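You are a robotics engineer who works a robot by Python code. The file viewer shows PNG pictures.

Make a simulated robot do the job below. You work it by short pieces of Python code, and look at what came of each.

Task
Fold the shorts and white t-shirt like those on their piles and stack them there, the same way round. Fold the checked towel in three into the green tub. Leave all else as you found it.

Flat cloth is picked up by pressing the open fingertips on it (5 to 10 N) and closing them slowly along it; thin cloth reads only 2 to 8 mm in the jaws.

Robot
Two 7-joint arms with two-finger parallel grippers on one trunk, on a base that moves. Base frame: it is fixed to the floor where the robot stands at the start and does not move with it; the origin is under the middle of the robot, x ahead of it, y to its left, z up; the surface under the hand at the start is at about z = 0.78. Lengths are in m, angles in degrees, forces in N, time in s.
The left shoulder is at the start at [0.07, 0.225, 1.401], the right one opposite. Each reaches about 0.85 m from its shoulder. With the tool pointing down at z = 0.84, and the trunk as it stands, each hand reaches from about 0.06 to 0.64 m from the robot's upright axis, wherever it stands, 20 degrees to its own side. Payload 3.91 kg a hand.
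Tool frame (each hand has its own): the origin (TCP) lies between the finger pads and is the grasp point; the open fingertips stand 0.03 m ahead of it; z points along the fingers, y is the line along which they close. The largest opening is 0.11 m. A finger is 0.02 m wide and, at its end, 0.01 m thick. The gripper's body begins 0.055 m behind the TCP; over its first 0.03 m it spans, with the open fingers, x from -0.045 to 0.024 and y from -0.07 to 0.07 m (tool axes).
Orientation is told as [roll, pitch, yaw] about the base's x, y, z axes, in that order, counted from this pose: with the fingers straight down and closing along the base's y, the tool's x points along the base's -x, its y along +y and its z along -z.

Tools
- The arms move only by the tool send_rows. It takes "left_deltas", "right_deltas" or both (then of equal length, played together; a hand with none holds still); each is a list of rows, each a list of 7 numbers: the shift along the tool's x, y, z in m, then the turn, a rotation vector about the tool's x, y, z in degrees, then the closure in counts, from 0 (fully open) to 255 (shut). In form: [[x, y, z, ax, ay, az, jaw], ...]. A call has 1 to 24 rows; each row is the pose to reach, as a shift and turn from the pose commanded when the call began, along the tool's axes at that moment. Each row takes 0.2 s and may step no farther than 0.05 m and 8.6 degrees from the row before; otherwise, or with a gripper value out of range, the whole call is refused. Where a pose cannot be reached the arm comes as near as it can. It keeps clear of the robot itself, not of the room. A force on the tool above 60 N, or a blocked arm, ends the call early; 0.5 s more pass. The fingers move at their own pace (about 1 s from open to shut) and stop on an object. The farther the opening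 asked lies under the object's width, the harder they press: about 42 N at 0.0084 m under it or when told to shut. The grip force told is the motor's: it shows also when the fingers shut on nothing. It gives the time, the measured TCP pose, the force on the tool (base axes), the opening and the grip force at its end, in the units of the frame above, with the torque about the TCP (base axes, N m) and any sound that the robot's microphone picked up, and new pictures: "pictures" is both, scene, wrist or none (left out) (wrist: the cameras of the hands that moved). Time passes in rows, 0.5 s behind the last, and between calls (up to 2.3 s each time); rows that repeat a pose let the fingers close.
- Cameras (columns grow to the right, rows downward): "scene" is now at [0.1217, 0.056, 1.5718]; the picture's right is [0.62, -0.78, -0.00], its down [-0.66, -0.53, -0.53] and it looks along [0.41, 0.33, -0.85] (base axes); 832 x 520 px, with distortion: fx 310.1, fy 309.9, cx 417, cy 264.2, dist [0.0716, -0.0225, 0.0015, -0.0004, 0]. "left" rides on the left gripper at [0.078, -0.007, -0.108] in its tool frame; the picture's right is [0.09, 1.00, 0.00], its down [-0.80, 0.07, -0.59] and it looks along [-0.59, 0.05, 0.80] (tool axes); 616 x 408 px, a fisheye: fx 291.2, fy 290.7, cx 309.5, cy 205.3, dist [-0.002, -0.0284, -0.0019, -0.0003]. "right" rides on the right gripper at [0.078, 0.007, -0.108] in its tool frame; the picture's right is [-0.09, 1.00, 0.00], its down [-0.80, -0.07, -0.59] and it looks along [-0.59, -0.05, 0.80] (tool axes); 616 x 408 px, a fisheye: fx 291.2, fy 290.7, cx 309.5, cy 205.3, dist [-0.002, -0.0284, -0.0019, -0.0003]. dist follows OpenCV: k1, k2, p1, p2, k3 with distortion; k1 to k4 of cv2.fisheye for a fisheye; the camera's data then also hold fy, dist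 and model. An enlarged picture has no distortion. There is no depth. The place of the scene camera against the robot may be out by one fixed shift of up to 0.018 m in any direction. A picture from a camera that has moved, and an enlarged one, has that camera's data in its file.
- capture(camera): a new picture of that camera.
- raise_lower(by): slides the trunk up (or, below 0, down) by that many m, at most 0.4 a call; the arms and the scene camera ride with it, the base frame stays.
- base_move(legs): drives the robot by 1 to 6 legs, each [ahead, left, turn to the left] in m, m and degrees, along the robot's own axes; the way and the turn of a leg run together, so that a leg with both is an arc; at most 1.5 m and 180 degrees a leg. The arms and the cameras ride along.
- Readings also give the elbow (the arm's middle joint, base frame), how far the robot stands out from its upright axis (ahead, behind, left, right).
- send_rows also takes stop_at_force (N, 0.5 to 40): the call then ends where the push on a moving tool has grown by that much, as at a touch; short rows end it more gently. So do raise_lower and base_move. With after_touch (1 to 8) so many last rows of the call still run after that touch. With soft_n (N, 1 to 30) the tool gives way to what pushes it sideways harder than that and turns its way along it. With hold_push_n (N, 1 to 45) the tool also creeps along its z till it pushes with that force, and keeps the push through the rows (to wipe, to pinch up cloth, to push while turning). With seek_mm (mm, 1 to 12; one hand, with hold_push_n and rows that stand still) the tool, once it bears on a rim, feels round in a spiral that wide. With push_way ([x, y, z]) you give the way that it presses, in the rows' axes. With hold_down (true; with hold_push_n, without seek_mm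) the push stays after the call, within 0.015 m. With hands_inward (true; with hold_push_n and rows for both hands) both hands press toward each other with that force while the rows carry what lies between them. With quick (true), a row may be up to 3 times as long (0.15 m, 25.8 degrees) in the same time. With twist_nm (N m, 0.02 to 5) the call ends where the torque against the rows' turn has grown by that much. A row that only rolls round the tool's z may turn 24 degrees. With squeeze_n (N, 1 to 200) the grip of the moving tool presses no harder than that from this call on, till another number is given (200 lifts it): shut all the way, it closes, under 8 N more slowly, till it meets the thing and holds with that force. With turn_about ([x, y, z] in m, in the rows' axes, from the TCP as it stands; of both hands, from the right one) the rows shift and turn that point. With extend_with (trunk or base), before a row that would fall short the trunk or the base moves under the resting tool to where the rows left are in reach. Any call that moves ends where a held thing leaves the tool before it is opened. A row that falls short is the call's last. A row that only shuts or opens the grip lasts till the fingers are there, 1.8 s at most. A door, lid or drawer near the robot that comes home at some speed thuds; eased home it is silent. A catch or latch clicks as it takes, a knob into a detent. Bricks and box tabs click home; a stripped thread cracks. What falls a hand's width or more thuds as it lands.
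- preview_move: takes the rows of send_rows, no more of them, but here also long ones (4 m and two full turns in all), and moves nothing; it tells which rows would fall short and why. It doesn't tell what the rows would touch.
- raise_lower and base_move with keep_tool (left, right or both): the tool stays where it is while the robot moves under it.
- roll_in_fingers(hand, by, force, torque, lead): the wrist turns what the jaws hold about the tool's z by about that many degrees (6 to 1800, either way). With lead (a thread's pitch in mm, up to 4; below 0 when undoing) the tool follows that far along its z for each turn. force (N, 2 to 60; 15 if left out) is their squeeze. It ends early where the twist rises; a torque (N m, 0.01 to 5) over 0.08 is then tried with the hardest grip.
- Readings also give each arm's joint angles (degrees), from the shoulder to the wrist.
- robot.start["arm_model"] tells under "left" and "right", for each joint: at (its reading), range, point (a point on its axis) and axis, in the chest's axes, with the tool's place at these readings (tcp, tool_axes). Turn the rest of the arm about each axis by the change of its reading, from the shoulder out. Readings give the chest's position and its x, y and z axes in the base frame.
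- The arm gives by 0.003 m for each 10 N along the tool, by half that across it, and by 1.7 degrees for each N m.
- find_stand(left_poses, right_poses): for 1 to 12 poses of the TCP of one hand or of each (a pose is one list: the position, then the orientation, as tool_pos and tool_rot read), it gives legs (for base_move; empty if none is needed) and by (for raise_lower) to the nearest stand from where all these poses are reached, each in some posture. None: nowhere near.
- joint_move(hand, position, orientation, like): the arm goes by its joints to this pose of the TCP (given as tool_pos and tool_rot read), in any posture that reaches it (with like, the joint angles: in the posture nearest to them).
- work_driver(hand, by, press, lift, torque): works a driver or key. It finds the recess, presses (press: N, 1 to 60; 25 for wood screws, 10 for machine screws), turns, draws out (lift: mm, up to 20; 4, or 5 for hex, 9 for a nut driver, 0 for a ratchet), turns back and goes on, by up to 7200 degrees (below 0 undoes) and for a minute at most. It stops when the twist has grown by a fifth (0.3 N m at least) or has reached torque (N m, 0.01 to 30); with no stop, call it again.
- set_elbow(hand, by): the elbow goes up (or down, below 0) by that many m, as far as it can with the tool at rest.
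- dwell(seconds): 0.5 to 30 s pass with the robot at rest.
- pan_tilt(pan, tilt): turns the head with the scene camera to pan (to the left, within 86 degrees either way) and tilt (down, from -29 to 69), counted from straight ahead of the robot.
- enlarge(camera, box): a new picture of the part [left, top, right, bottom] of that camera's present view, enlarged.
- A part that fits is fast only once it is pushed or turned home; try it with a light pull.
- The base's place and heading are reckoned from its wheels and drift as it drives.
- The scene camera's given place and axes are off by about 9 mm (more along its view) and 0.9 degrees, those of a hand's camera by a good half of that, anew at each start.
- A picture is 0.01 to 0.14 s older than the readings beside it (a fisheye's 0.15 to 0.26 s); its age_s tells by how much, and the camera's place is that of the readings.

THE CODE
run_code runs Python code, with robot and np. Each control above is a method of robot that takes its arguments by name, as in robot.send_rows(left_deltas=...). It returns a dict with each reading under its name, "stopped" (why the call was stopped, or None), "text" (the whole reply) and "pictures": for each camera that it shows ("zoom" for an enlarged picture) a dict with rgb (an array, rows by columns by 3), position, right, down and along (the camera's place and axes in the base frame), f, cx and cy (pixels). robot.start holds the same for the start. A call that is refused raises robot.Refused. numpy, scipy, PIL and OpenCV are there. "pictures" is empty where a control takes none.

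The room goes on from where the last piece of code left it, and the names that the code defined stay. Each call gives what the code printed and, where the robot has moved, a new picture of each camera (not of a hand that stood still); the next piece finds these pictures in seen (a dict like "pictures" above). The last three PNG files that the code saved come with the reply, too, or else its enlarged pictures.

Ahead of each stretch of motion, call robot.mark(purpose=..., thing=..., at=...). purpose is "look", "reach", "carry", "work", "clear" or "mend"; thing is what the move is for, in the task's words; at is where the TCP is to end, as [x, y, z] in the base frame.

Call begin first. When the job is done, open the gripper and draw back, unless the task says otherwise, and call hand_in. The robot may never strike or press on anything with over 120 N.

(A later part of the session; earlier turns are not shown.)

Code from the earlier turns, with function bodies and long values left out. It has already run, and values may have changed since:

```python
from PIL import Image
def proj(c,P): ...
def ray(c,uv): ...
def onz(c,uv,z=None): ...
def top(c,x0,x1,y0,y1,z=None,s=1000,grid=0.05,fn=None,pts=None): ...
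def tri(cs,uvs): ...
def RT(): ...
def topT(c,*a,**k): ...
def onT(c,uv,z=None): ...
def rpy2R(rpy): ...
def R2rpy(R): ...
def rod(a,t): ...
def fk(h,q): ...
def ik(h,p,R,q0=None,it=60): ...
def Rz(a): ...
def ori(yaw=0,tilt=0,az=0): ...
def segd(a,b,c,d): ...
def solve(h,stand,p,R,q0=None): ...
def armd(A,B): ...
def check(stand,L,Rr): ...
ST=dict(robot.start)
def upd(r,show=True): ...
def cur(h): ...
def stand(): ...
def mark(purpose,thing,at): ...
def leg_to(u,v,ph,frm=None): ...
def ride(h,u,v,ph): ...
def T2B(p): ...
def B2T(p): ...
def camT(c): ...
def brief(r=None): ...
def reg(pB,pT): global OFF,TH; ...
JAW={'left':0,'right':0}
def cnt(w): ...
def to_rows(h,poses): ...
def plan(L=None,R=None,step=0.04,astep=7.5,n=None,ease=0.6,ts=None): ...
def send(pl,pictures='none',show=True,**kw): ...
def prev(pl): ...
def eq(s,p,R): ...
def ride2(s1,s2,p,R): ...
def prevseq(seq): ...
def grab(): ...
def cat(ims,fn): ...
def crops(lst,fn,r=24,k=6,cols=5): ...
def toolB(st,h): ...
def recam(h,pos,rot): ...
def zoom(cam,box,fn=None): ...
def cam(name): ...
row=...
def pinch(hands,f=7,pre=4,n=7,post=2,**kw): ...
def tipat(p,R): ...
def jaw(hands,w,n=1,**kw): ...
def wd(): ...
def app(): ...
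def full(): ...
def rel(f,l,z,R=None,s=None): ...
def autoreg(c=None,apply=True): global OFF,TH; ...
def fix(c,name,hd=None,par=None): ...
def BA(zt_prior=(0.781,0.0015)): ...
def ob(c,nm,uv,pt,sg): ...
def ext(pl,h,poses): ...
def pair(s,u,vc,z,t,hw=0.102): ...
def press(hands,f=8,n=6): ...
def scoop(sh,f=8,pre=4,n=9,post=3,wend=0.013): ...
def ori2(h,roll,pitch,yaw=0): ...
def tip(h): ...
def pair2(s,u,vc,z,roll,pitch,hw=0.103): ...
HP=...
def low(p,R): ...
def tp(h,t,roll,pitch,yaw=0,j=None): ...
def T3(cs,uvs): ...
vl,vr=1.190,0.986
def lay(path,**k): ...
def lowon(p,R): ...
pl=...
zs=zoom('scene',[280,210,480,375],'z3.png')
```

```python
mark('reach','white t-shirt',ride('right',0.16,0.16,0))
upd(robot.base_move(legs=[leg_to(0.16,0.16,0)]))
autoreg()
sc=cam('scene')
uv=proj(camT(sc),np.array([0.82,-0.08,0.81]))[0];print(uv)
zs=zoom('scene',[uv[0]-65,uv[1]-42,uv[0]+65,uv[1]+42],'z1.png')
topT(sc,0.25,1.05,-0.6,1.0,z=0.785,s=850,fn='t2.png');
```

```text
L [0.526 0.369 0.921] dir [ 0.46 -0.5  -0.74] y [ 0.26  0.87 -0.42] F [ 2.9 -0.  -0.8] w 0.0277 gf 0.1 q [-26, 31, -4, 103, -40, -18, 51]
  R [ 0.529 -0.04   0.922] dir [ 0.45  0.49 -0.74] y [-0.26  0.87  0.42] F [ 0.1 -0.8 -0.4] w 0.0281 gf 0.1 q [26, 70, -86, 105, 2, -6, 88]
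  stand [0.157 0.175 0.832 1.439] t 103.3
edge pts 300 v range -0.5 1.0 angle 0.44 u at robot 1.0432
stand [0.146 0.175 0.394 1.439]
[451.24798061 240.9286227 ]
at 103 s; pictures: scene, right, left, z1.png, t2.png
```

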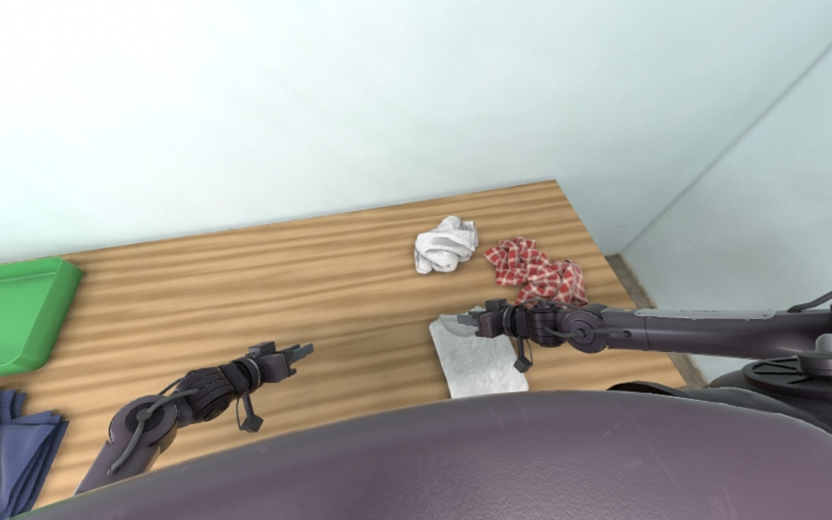

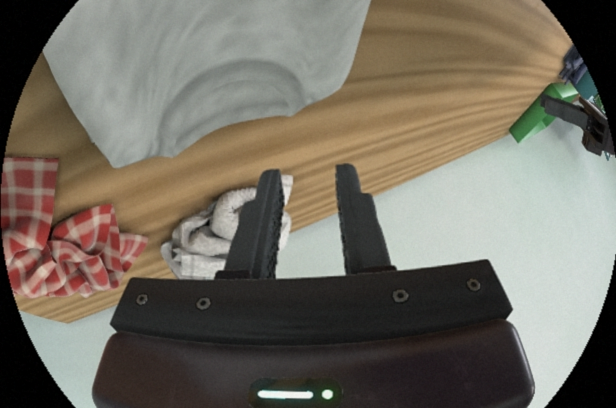

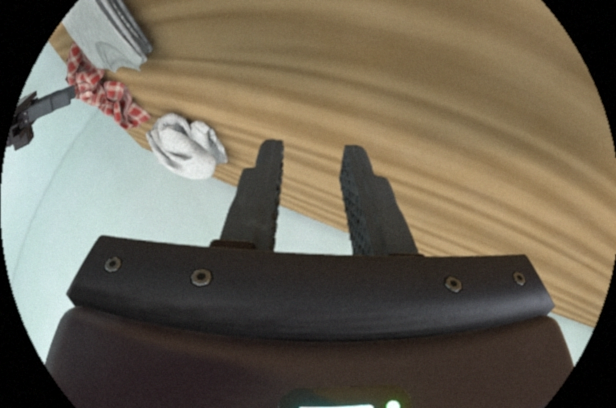

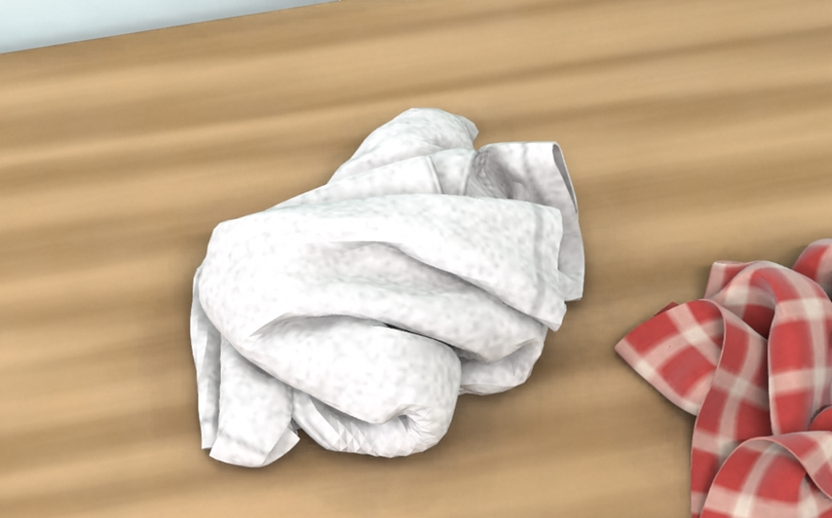

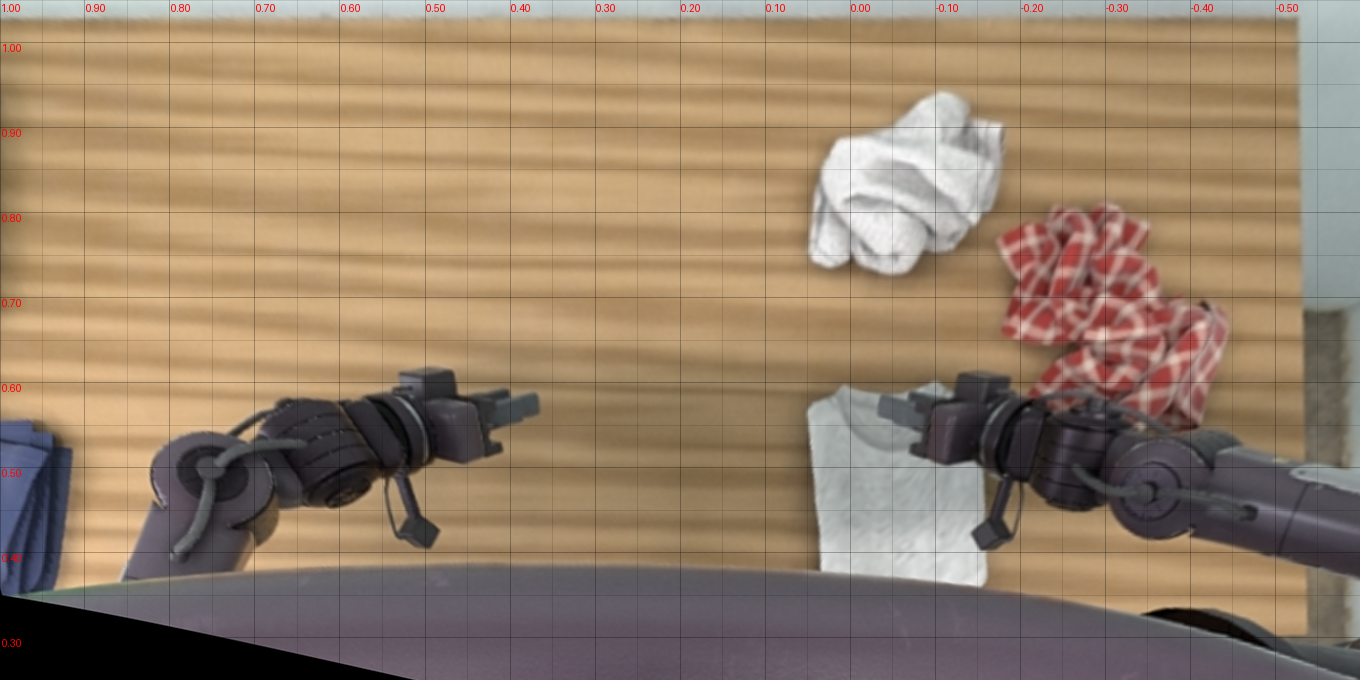

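```python
def enh(z,fn,lo=120,hi=255,k=1.5):
    a=z['rgb'].astype(float);a=np.clip((a-lo)/(hi-lo),0,1)**1.3*255
    I=Image.fromarray(a.astype('u1'));I=I.resize((int(I.width*k),int(I.height*k)),Image.LANCZOS);I.save(fn);return I
zr=zoom('right',[155,160,305,295]);enh(zr,'z1.png',40,230)
zl=zoom('left',[140,105,235,190]);enh(zl,'z2.png',80,255)
zs=zoom('scene',[410,210,484,280]);enh(zs,'z3.png',120,255);
```

```text
at 103 s; pictures: z1.png, z2.png, z3.png
```

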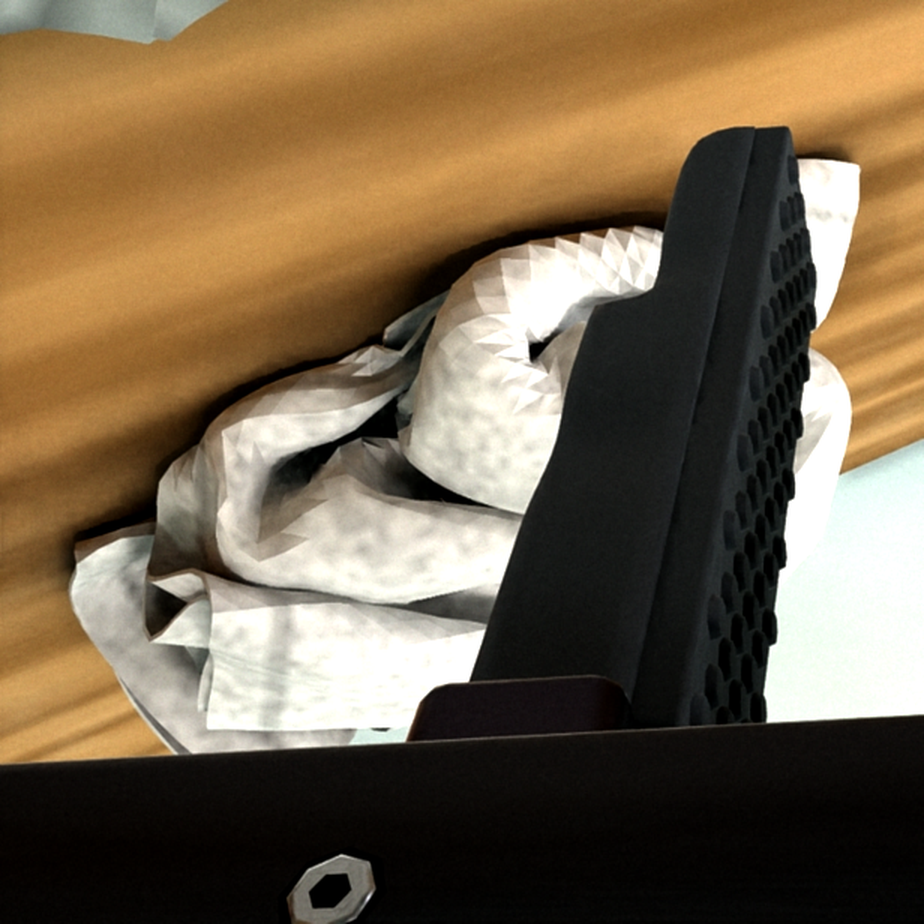

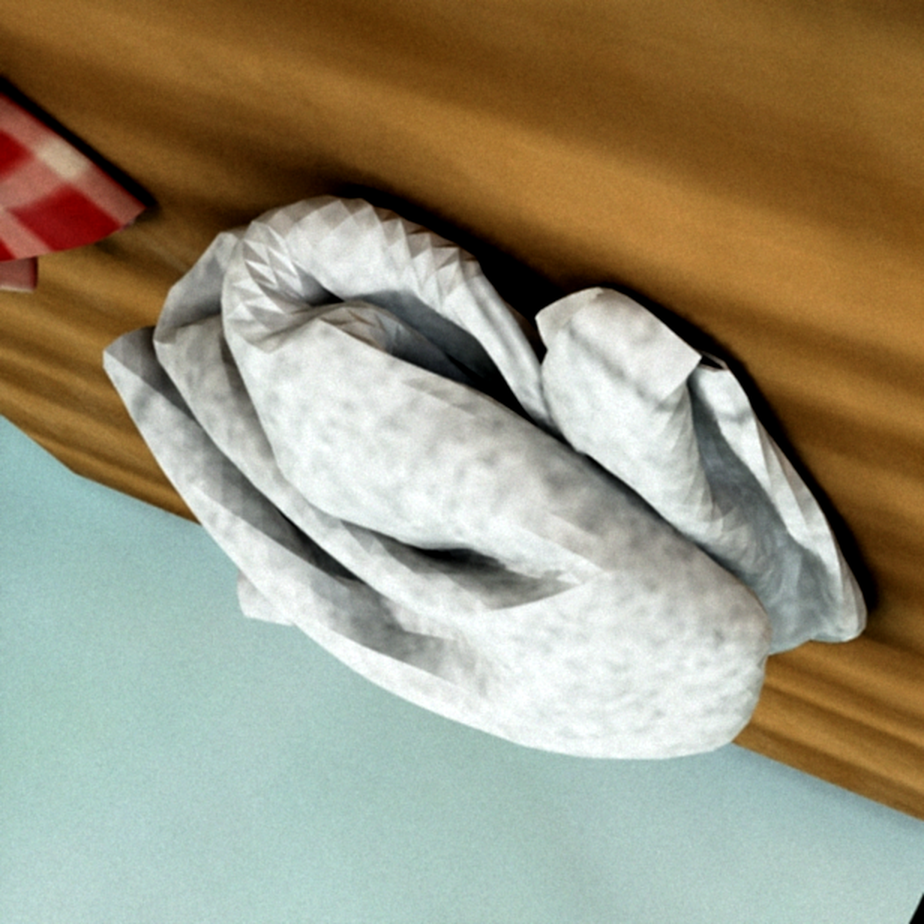

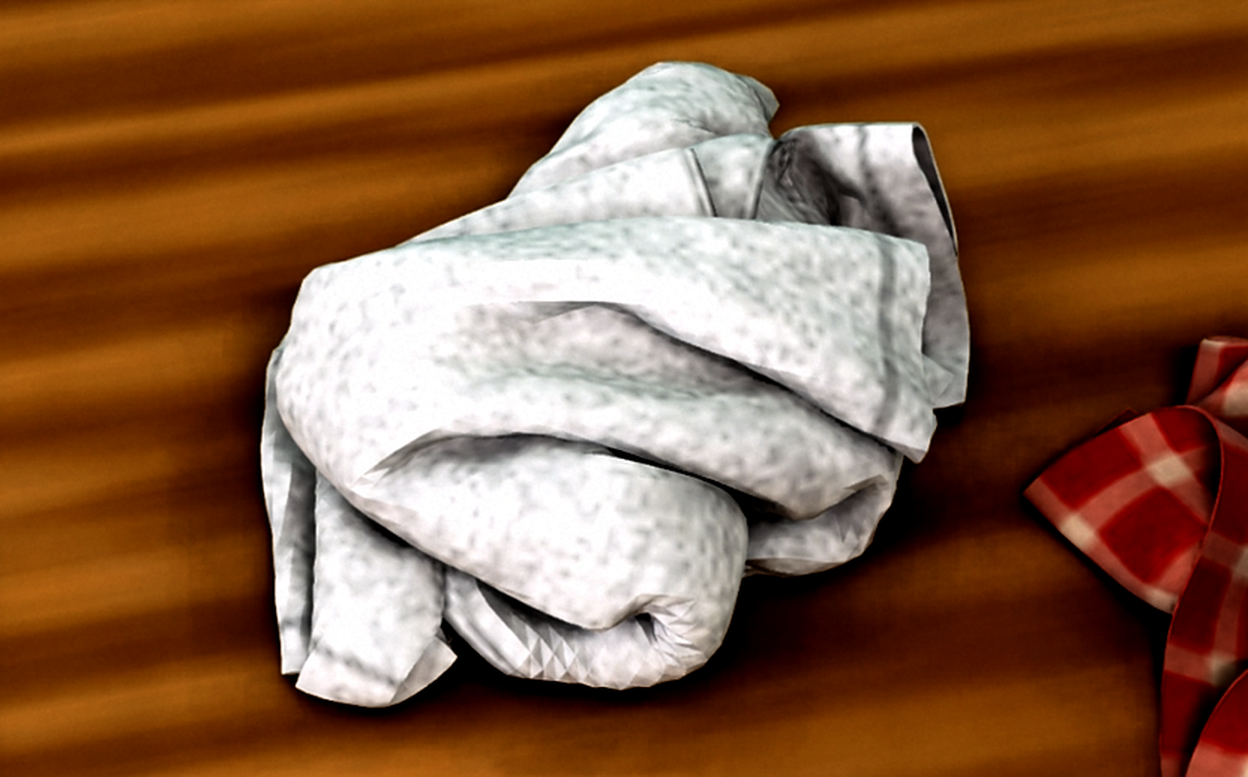

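```python
k=1/1.5
for nm,a,b in (('top far',(925,243),(207,728)),('top near',(918,460),(148,575)),('stitch far',(888,236),(275,728)),('low near',(966,402),(76,543)),('roll eye',(647,615),(535,352)),('left hem',(298,686),(858,166))):
    print(nm,T3([zs,zr],[np.array(a)*k,np.array(b)*k]))
print('top far',T3([zs,zl],[np.array((925,243))*k,np.array((160,415))*k]),'top near',T3([zs,zl],[np.array((918,460))*k,np.array((104,355))*k]))
print('low far',T3([zs,zl],[np.array((920,124))*k,np.array((240,612))*k]))
topT(zs,0.7,0.96,-0.2,0.08,z=0.83,s=3000,fn='t1.png');
```

```text
top far (array([ 0.821, -0.152,  0.837]), [0.0007, 0.0007])
top near (array([ 0.766, -0.141,  0.813]), [0.0046, 0.0046])
stitch far (array([ 0.82 , -0.139,  0.845]), [0.0005, 0.0005])
low near (array([ 0.798, -0.164,  0.787]), [0.0007, 0.0007])
roll eye (array([ 0.733, -0.05 ,  0.811]), [0.0001, 0.0001])
left hem (array([0.742, 0.045, 0.791]), [0.0001, 0.0001])
top far (array([ 0.806, -0.155,  0.839]), [0.0133, 0.0133]) top near (array([ 0.751, -0.128,  0.839]), [0.001, 0.001])
low far (array([ 0.844, -0.152,  0.863]), [0.0004, 0.0004])
at 103 s; pictures: t1.png
```

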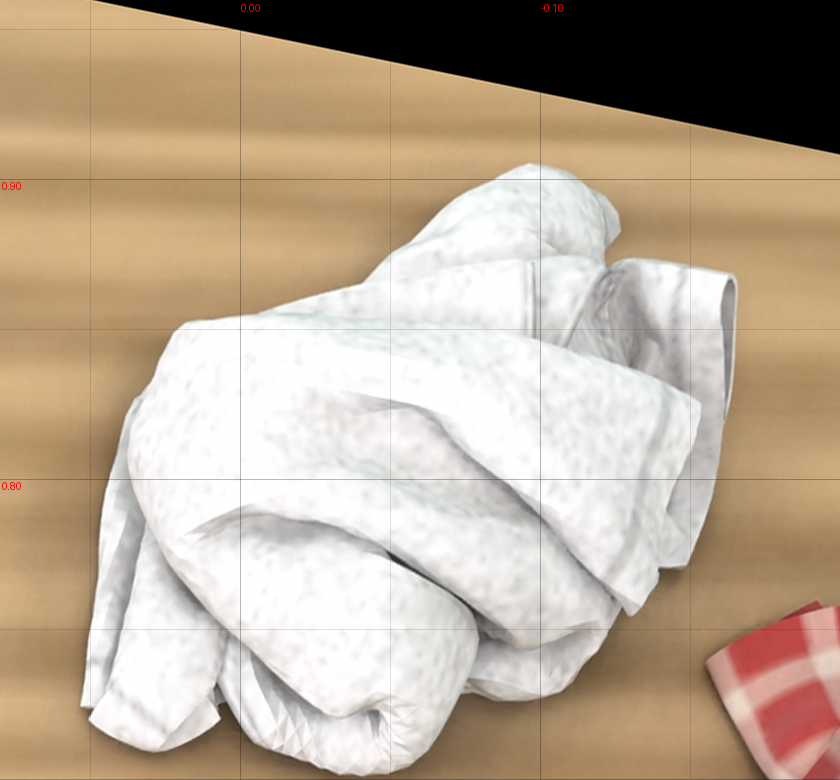

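```python
s0=stand();s1=(s0[0],s0[1],s0[2],1.26)
oG=ori(90,12,15)
Lp=(cur('left')[0],cur('left')[1])
prevseq([(s1,Lp,cur('right')),(s1,Lp,([0.68,-0.12,0.98],ori(45,20,30))),(s1,Lp,([0.825,-0.16,0.94],oG)),(s1,Lp,(tipat([0.845,-0.14,0.84],oG),oG))]);
```

```text
every row is in reach
at 103 s; pictures: scene
```

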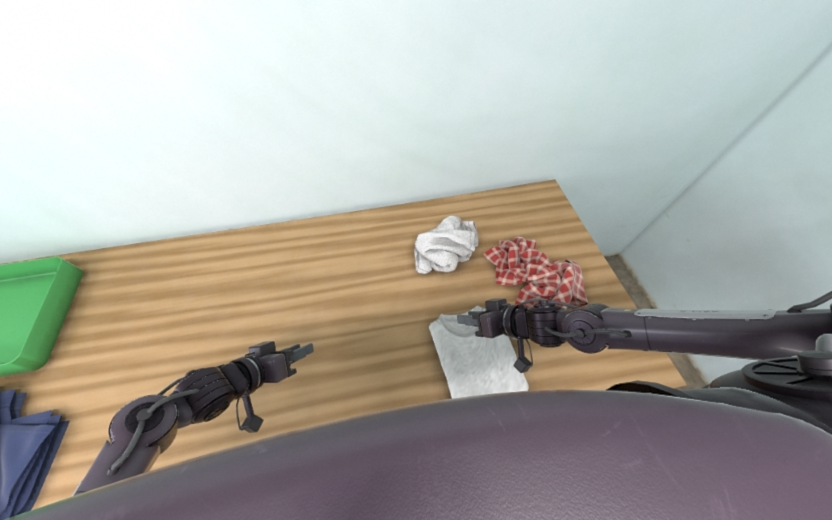

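```python
mark('reach','white t-shirt',[0.825,-0.16,0.94])
upd(robot.raise_lower(by=-0.178,keep_tool='both'))
pl=plan(R=[([0.68,-0.12,0.975],ori(45,20,30)),([0.825,-0.16,0.945],oG,cnt(0.04))])
r=prev(pl)
if 'every row' in r['text']:
    send(pl)
    zr=zoom('right',[130,20,490,290],'z0.png');enh(zr,'z1.png',40,255)
    zs=zoom('scene',[410,180,520,290],'z3.png')
```

```text
L [0.516 0.365 0.922] dir [ 0.46 -0.5  -0.74] y [ 0.27  0.87 -0.42] F [ 2.8 -1.3 -2.3] w 0.0277 gf 0.0 q [-28, 42, 12, 132, -62, -23, 86]
  R [ 0.516 -0.044  0.922] dir [ 0.46  0.49 -0.74] y [-0.25  0.87  0.42] F [0.5 0.1 0.8] w 0.0281 gf 0.1 q [38, 94, -77, 134, -16, -9, 103]
  stand [0.146 0.175 0.394 1.261] t 106.7
rows 15 | every row is in reach
  >> right joints allow a turn about the tool's z of: [360.0, -210.0]
  L [0.516 0.365 0.921] dir [ 0.46 -0.5  -0.73] y [ 0.27  0.87 -0.42] F [ 3.  -0.4 -2.9] w 0.0277 gf 0.2 q [-28, 42, 13, 132, -62, -23, 85]
  R [ 0.826 -0.16   0.945] dir [ 0.2   0.05 -0.98] y [-0.98  0.01 -0.2 ] F [-1.  -0.8 -0.3] w 0.041 gf 0.1 q [83, 31, -84, 37, -74, -3, 5]
  stand [0.146 0.175 0.394 1.26 ] t 110.3
at 110 s; pictures: scene, right, z0.png, z1.png, z3.png
```

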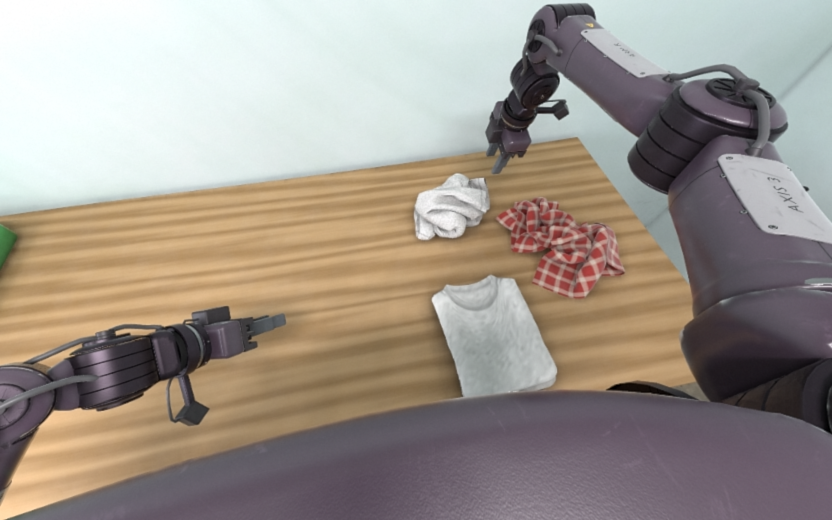

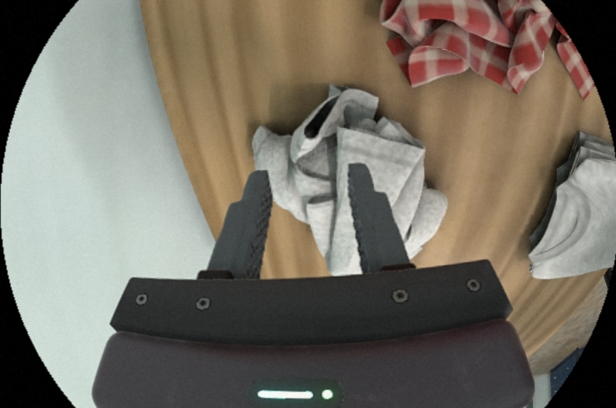

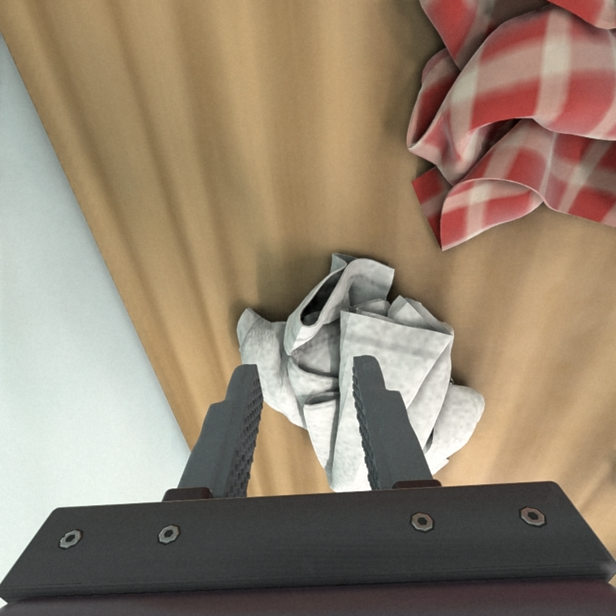

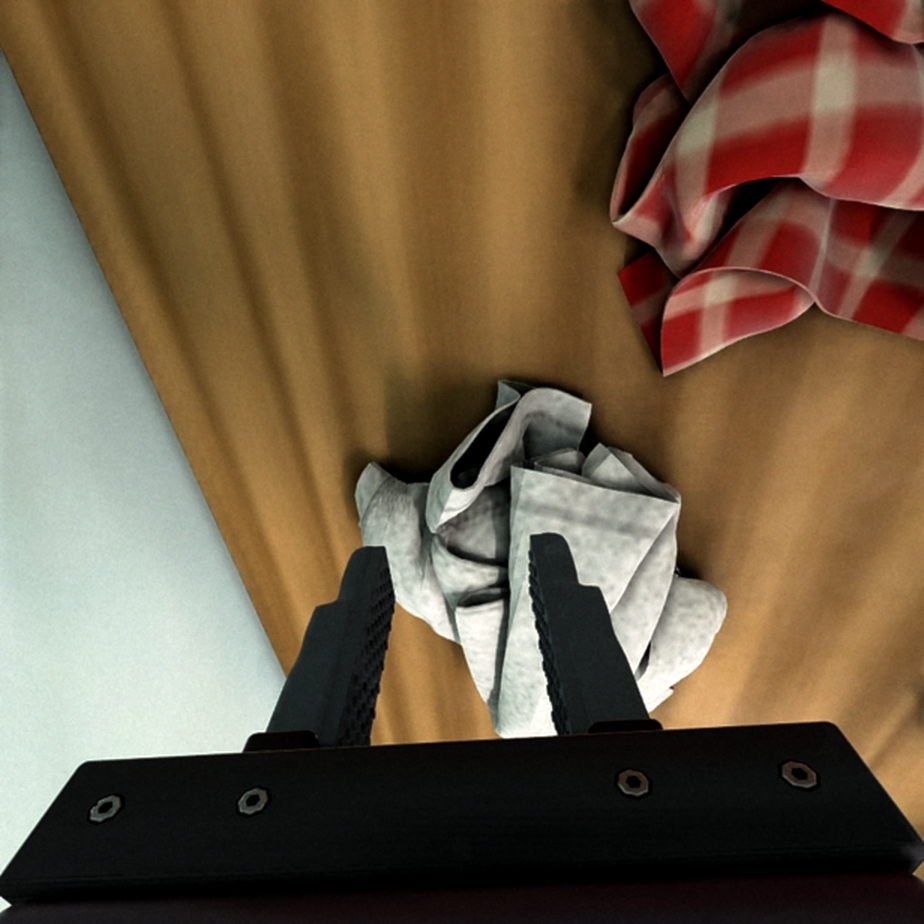

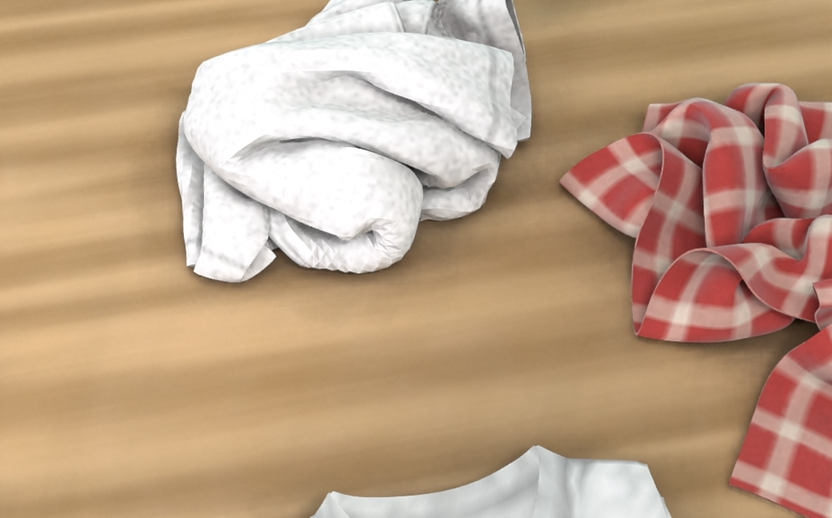

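```python
zr=zoom('right',[255,75,435,255]);enh(zr,'z1.png',30,240)
zs=zoom('scene',[440,168,500,222]);enh(zs,'z3.png',90,255,k=1.2);
```

```text
at 110 s; pictures: z1.png, z3.png
```

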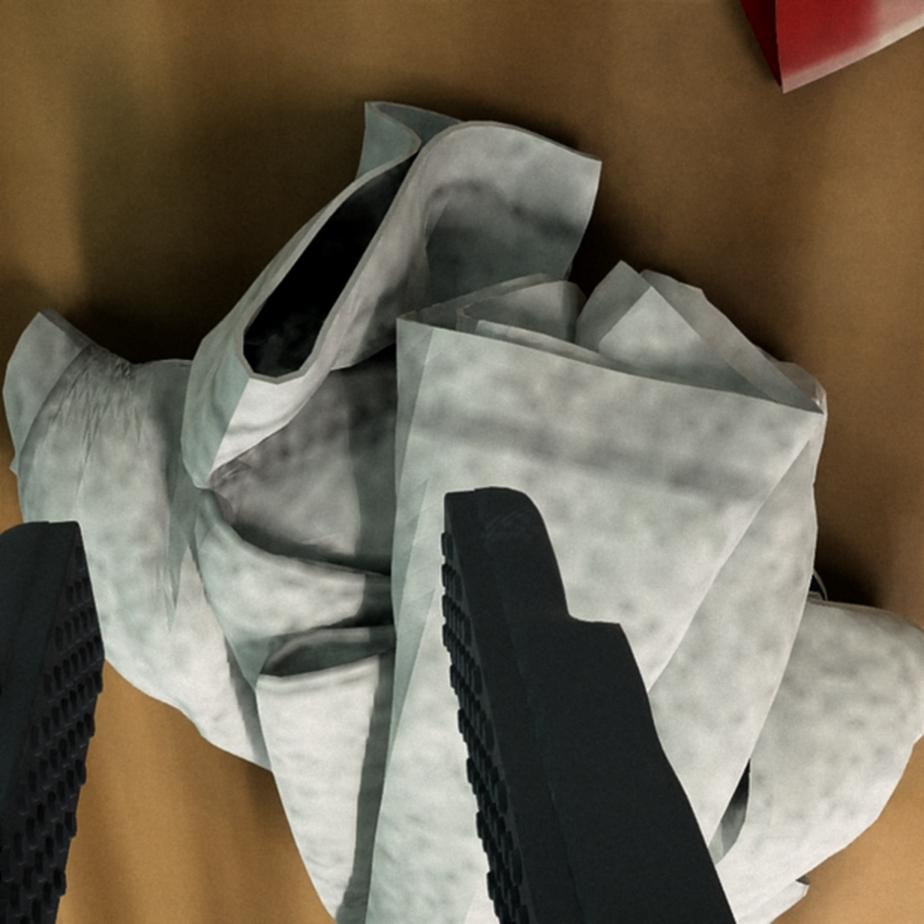

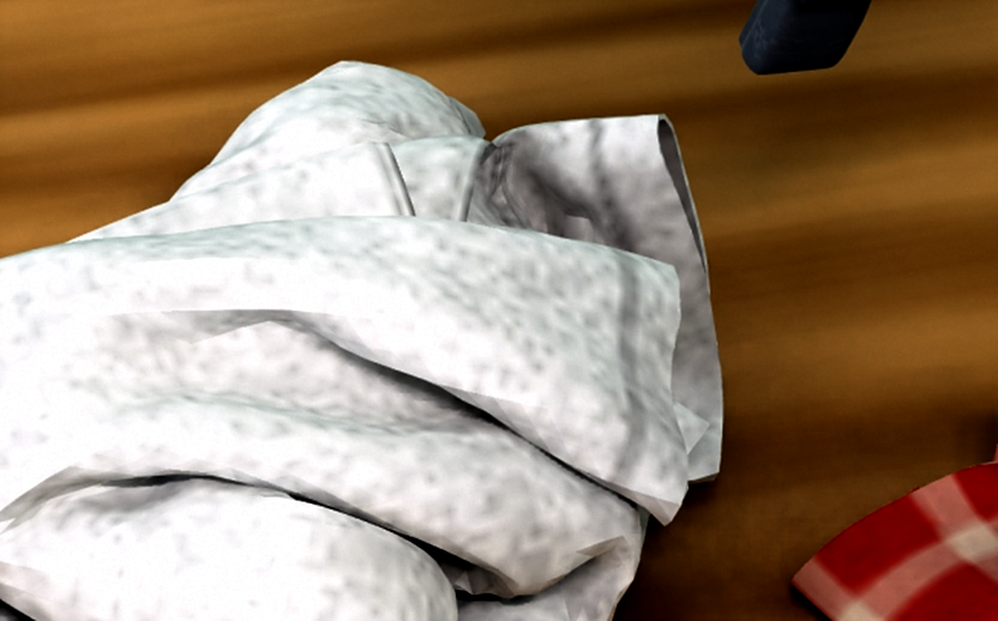

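```python
for nm,a,b in (('cuff top',(662,116),(275,378)),('armpit',(492,143),(205,485)),('flap far',(675,267),(398,320)),('flap near',(668,523),(822,412)),('cuff low',(718,475),(600,160)),('collar?',(383,143),(260,680))):
    print(nm,T3([zs,zr],[np.array(a)/1.2,np.array(b)/1.5]))
```

```text
cuff top (array([ 0.841, -0.152,  0.862]), [0.0011, 0.0011])
armpit (array([ 0.86 , -0.121,  0.842]), [0.0006, 0.0006])
flap far (array([ 0.822, -0.152,  0.836]), [0.002, 0.002])
flap near (array([ 0.754, -0.131,  0.83 ]), [0.0003, 0.0003])
cuff low (array([ 0.792, -0.162,  0.795]), [0.0003, 0.0003])
collar? (array([ 0.849, -0.09 ,  0.859]), [0.0001, 0.0001])
at 110 s; pictures: none, as the robot has not moved
```

```python
mark('reach','white t-shirt',tipat([0.845,-0.149,0.839],oG))
send(plan(R=[(tipat([0.839,-0.151,0.875],oG),oG,cnt(0.032)),(tipat([0.845,-0.149,0.839],oG),oG)],step=0.02))
zoom('right',[215,75,415,255],'z1.png')
def shut(hands,n=2):
    r=upd(robot.send_rows(**{h+'_deltas':[row(255)]*n for h in hands}))
    for h in hands:JAW[h]=255
    return r
mark('work','white t-shirt',cur('right')[0])
shut(['right'])
zoom('right',[215,75,415,255],'z2.png');
```

```text
>> right joints allow a turn about the tool's z of: [170.0, -210.0]
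  L [0.516 0.365 0.921] dir [ 0.46 -0.5  -0.74] y [ 0.27  0.87 -0.42] F [ 2.1 -0.2 -1.7] w 0.0277 gf 0.0 q [-28, 42, 13, 132, -61, -23, 85]
  R [ 0.841 -0.151  0.868] dir [ 0.2   0.05 -0.98] y [-0.98  0.01 -0.2 ] F [-0.1 -0.3  2.2] w 0.0321 gf 0.1 q [78, 15, -105, 12, -62, 17, 5]
  stand [0.146 0.175 0.394 1.261] t 111.8
  >> right joints allow a turn about the tool's z of: [170.0, -210.0]
  L [0.516 0.365 0.921] dir [ 0.46 -0.5  -0.74] y [ 0.27  0.87 -0.42] F [ 2.1 -0.2 -1.7] w 0.0277 gf 0.0 q [-28, 42, 13, 132, -61, -23, 85]
  R [ 0.841 -0.15   0.868] dir [ 0.2   0.06 -0.98] y [-0.98 -0.   -0.2 ] F [ 0.2 -0.8  1.5] w 0.0023 gf 42.4 q [78, 15, -105, 13, -62, 17, 4]
  stand [0.146 0.175 0.394 1.261] t 113.2
at 113 s; pictures: scene, right, z1.png, z2.png
```

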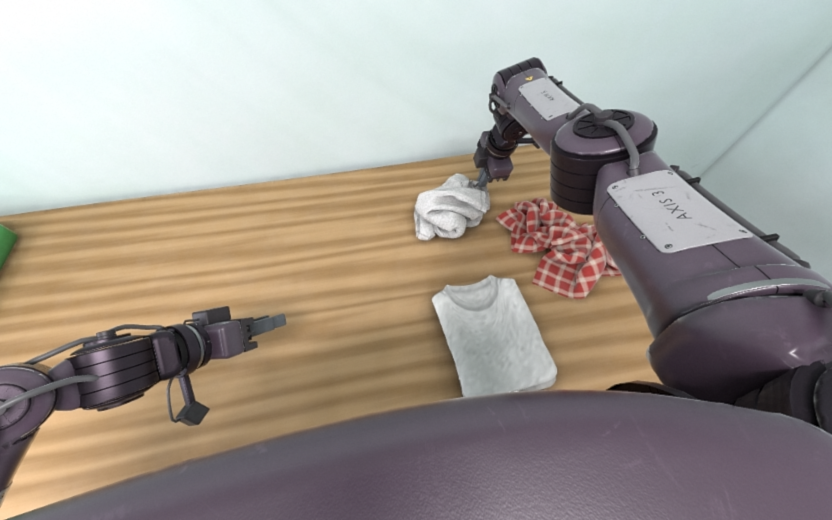

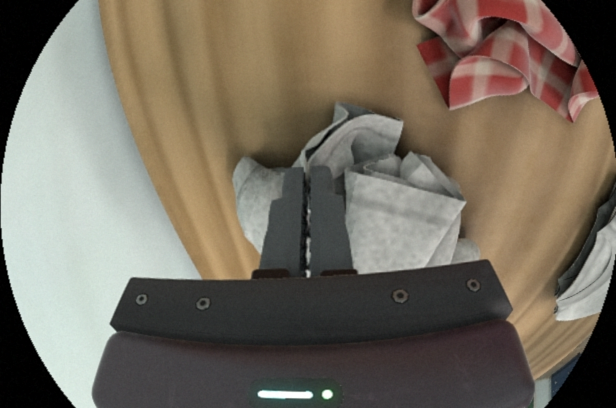

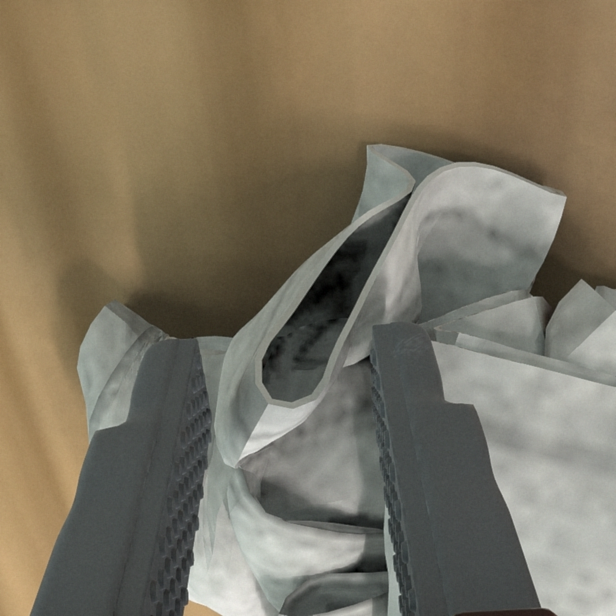

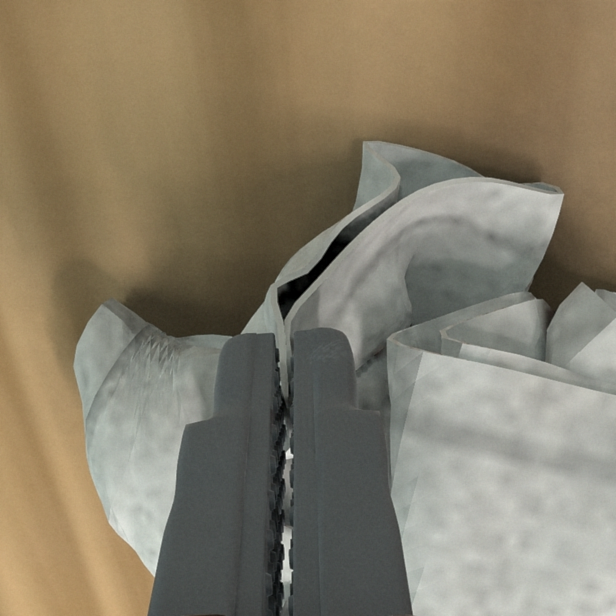

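```python
for o2 in (ori(45,70,35),ori(20,75,20),ori(70,70,60)):
    pl=plan(R=[([0.825,-0.13,0.97],ori(85,18,20)),([0.79,-0.04,1.15],ori(65,45,30)),([0.72,0.08,1.33],o2)],step=0.04)
    prev(pl)
```

```text
rows 15 | every row is in reach
rows 17 | every row is in reach
rows 15 | every row is in reach
at 113 s; pictures: scene
```

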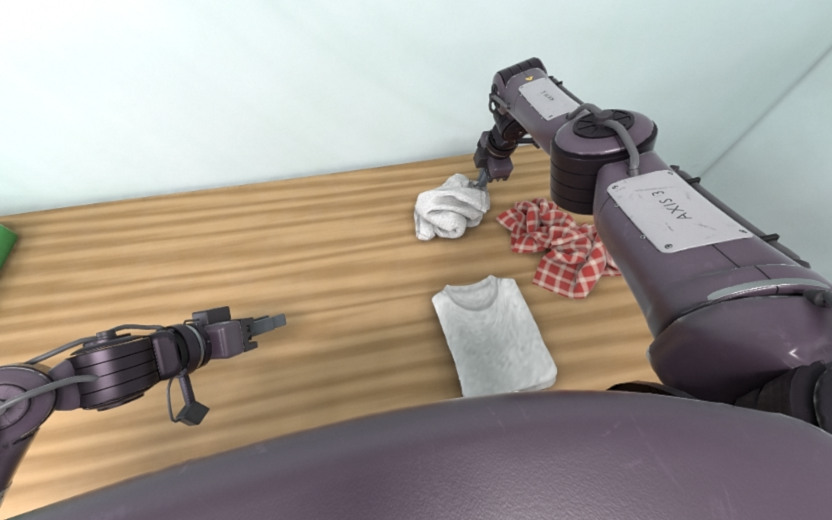

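```python
o2=ori(45,70,35)
mark('carry','white t-shirt',[0.72,0.08,1.5])
r=send(plan(R=[([0.825,-0.13,0.97],ori(85,18,20)),([0.79,-0.04,1.15],ori(65,45,30)),([0.72,0.08,1.33],o2)],step=0.035))
zoom('scene',[250,20,650,330],'z1.png')
if not r['stopped'] and ST['right_grip_width']>0.001:
    upd(robot.raise_lower(by=0.178))
```

```text
>> right joints allow a turn about the tool's z of: [80.0, -280.0]
  L [0.516 0.366 0.921] dir [ 0.46 -0.5  -0.74] y [ 0.27  0.87 -0.42] F [ 2.7  0.4 -2. ] w 0.0277 gf 0.0 q [-28, 42, 13, 132, -62, -23, 86]
  R [0.718 0.081 1.33 ] dir [ 0.77  0.53 -0.34] y [-0.61  0.78 -0.16] F [ 1.2 -1.3 -2.6] w 0.0023 gf 41.8 q [87, 52, -50, 115, -61, -16, 101]
  stand [0.146 0.175 0.394 1.259] t 116.8
  L [0.517 0.365 1.099] dir [ 0.46 -0.5  -0.74] y [ 0.27  0.87 -0.42] F [ 3.3 -0.4 -2.1] w 0.0277 gf 0.1 q [-28, 42, 12, 132, -62, -23, 85]
  R [0.718 0.08  1.508] dir [ 0.77  0.53 -0.34] y [-0.61  0.78 -0.17] F [ 0.6  0.8 -1.2] w 0.0023 gf 42.1 q [88, 53, -52, 115, -60, -16, 101]
  stand [0.146 0.175 0.394 1.439] t 119.8
at 120 s; pictures: scene, right, left, z1.png
```

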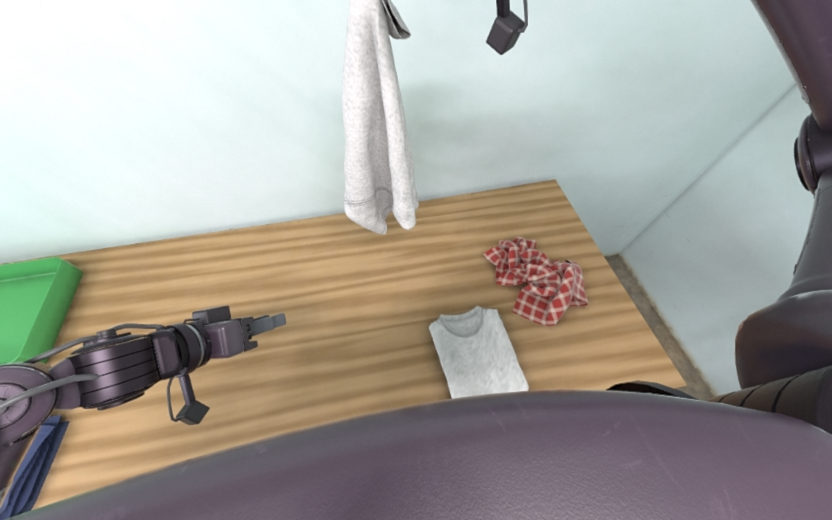

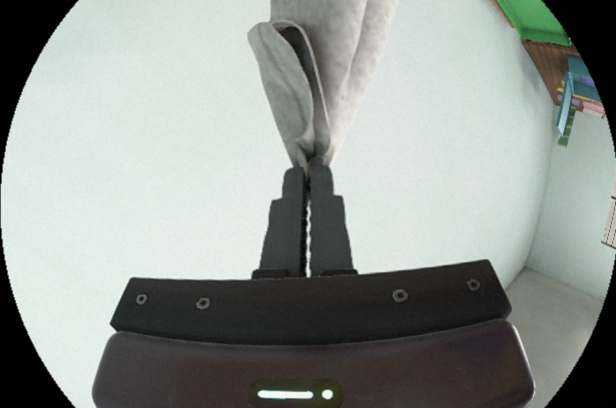

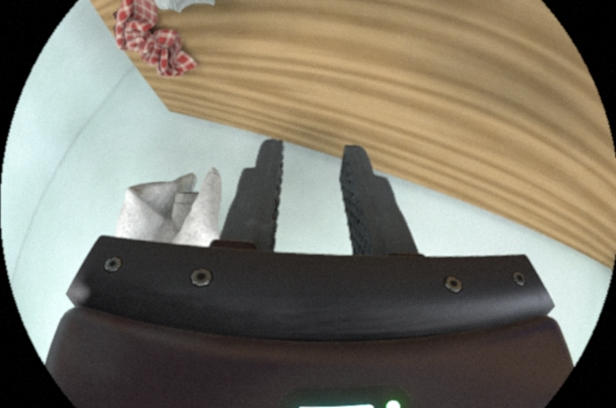

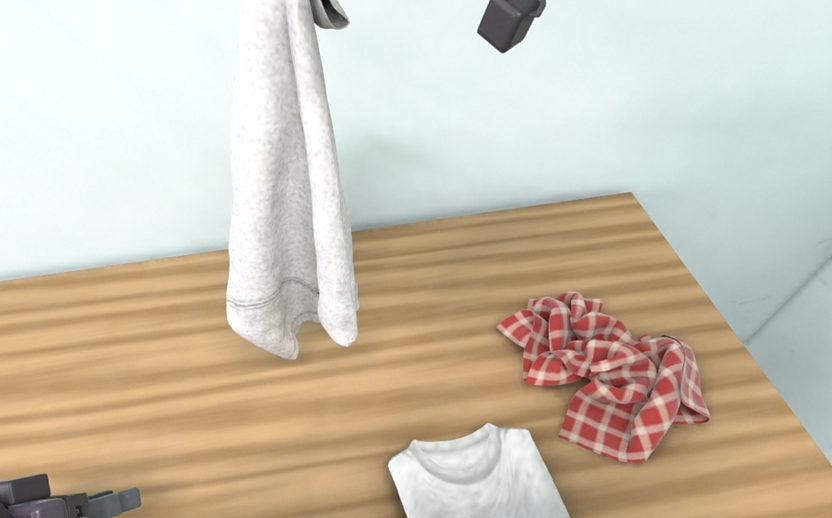

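```python
mark('carry','white t-shirt',ride('right',0.03,0.55,0))
upd(robot.base_move(legs=[leg_to(0.03,0.55,0)]))
autoreg()
upd(robot.pan_tilt(pan=-3,tilt=44),False)
zs=zoom('scene',[330,20,530,350]);enh(zs,'z1.png',60,255,k=1.3)
zl=zoom('left',[90,140,250,270]);enh(zl,'z2.png',60,255,k=1.2)
zr=zoom('right',[0,0,616,408]);enh(zr,'z3.png',30,255,k=1.2);
```

```text
L [0.396 0.74  1.099] dir [ 0.46 -0.5  -0.73] y [ 0.26  0.87 -0.42] F [ 2.  -0.2 -1.9] w 0.0277 gf 0.1 q [-28, 42, 13, 132, -62, -23, 85]
  R [0.599 0.457 1.508] dir [ 0.77  0.54 -0.34] y [-0.61  0.77 -0.17] F [ 1.5 -0.8 -1.8] w 0.0023 gf 42.0 q [88, 53, -52, 115, -60, -16, 101]
  stand [0.031 0.544 0.394 1.439] t 123.0
edge pts 215 v range -0.36 1.0 angle 0.15 u at robot 1.0255
stand [0.038 0.544 0.246 1.439]
at 125 s; pictures: scene, right, left, z1.png, z2.png, z3.png
```

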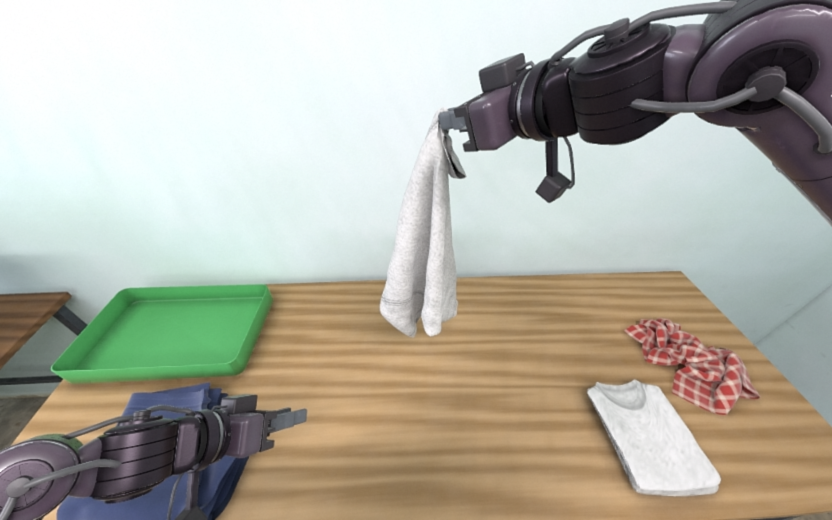

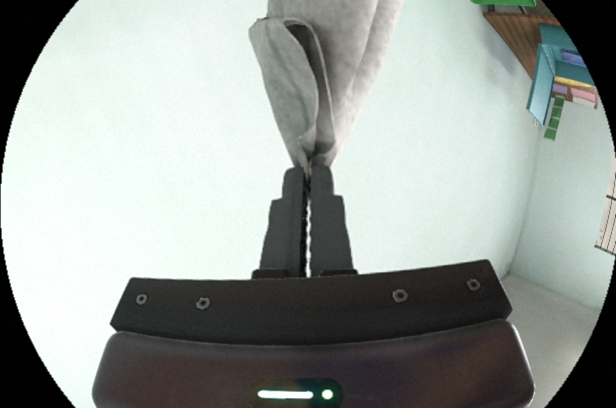

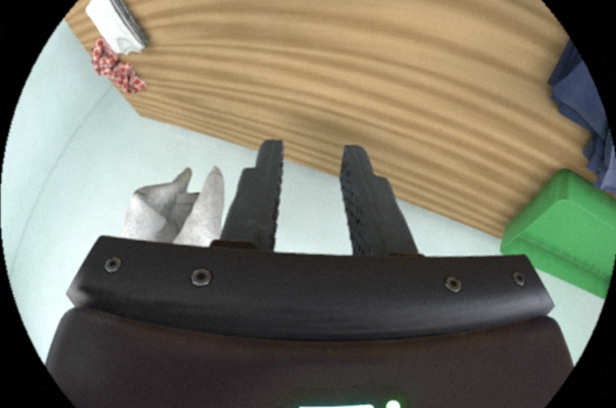

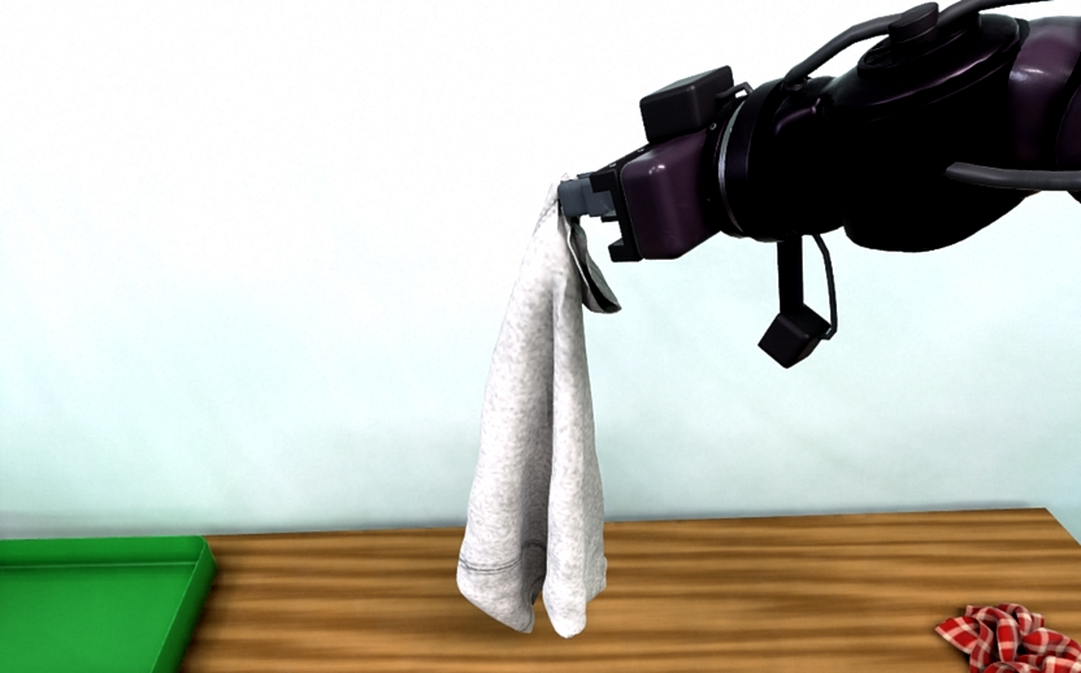

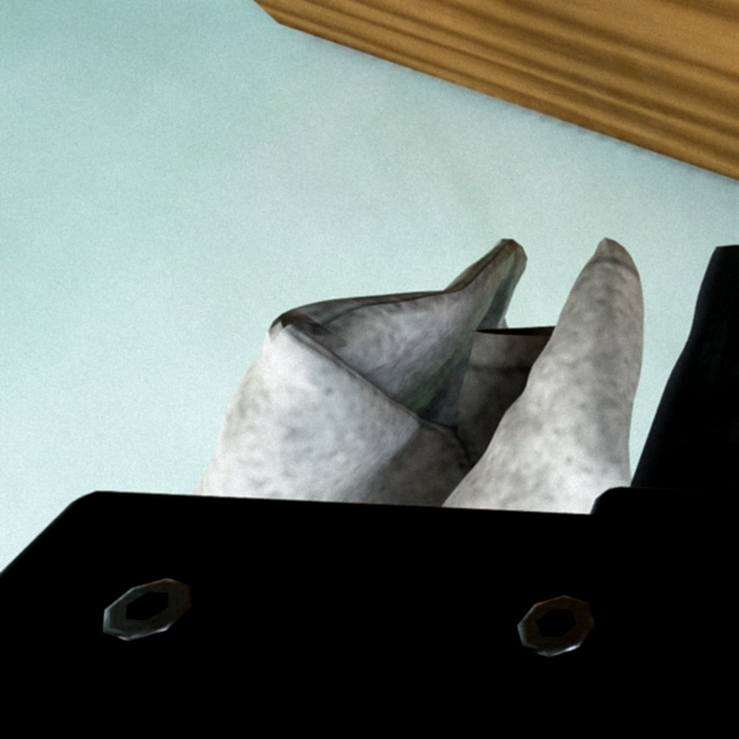

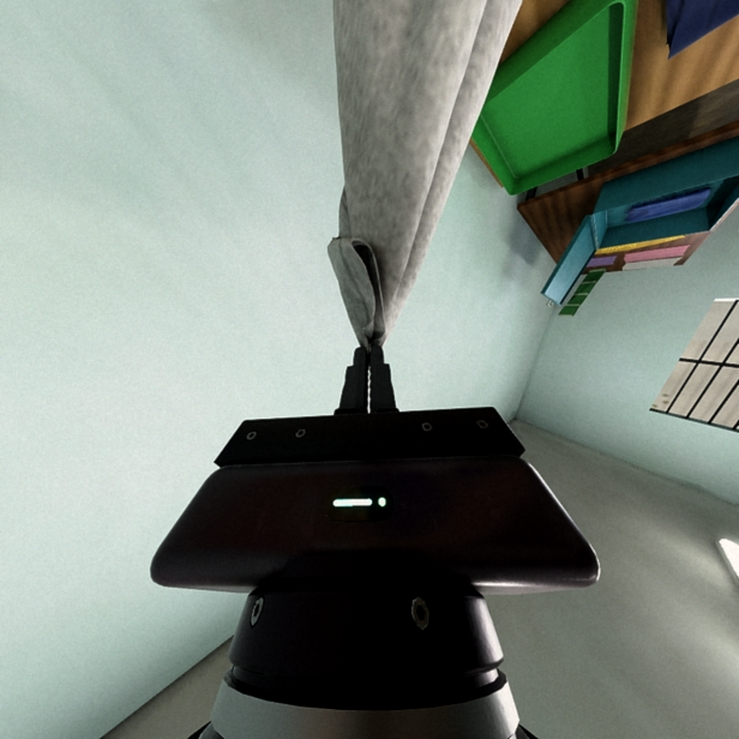

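```python
zb=zoom('scene',[365,265,475,345]);enh(zb,'z1.png',110,255,k=1.3)
za=zoom('scene',[385,100,495,200]);enh(za,'z2.png',110,255,k=1.2)
zm=zoom('scene',[365,180,475,280]);enh(zm,'z3.png',110,255,k=1.2)
```

```text
at 128 s; pictures: z1.png, z2.png, z3.png
```

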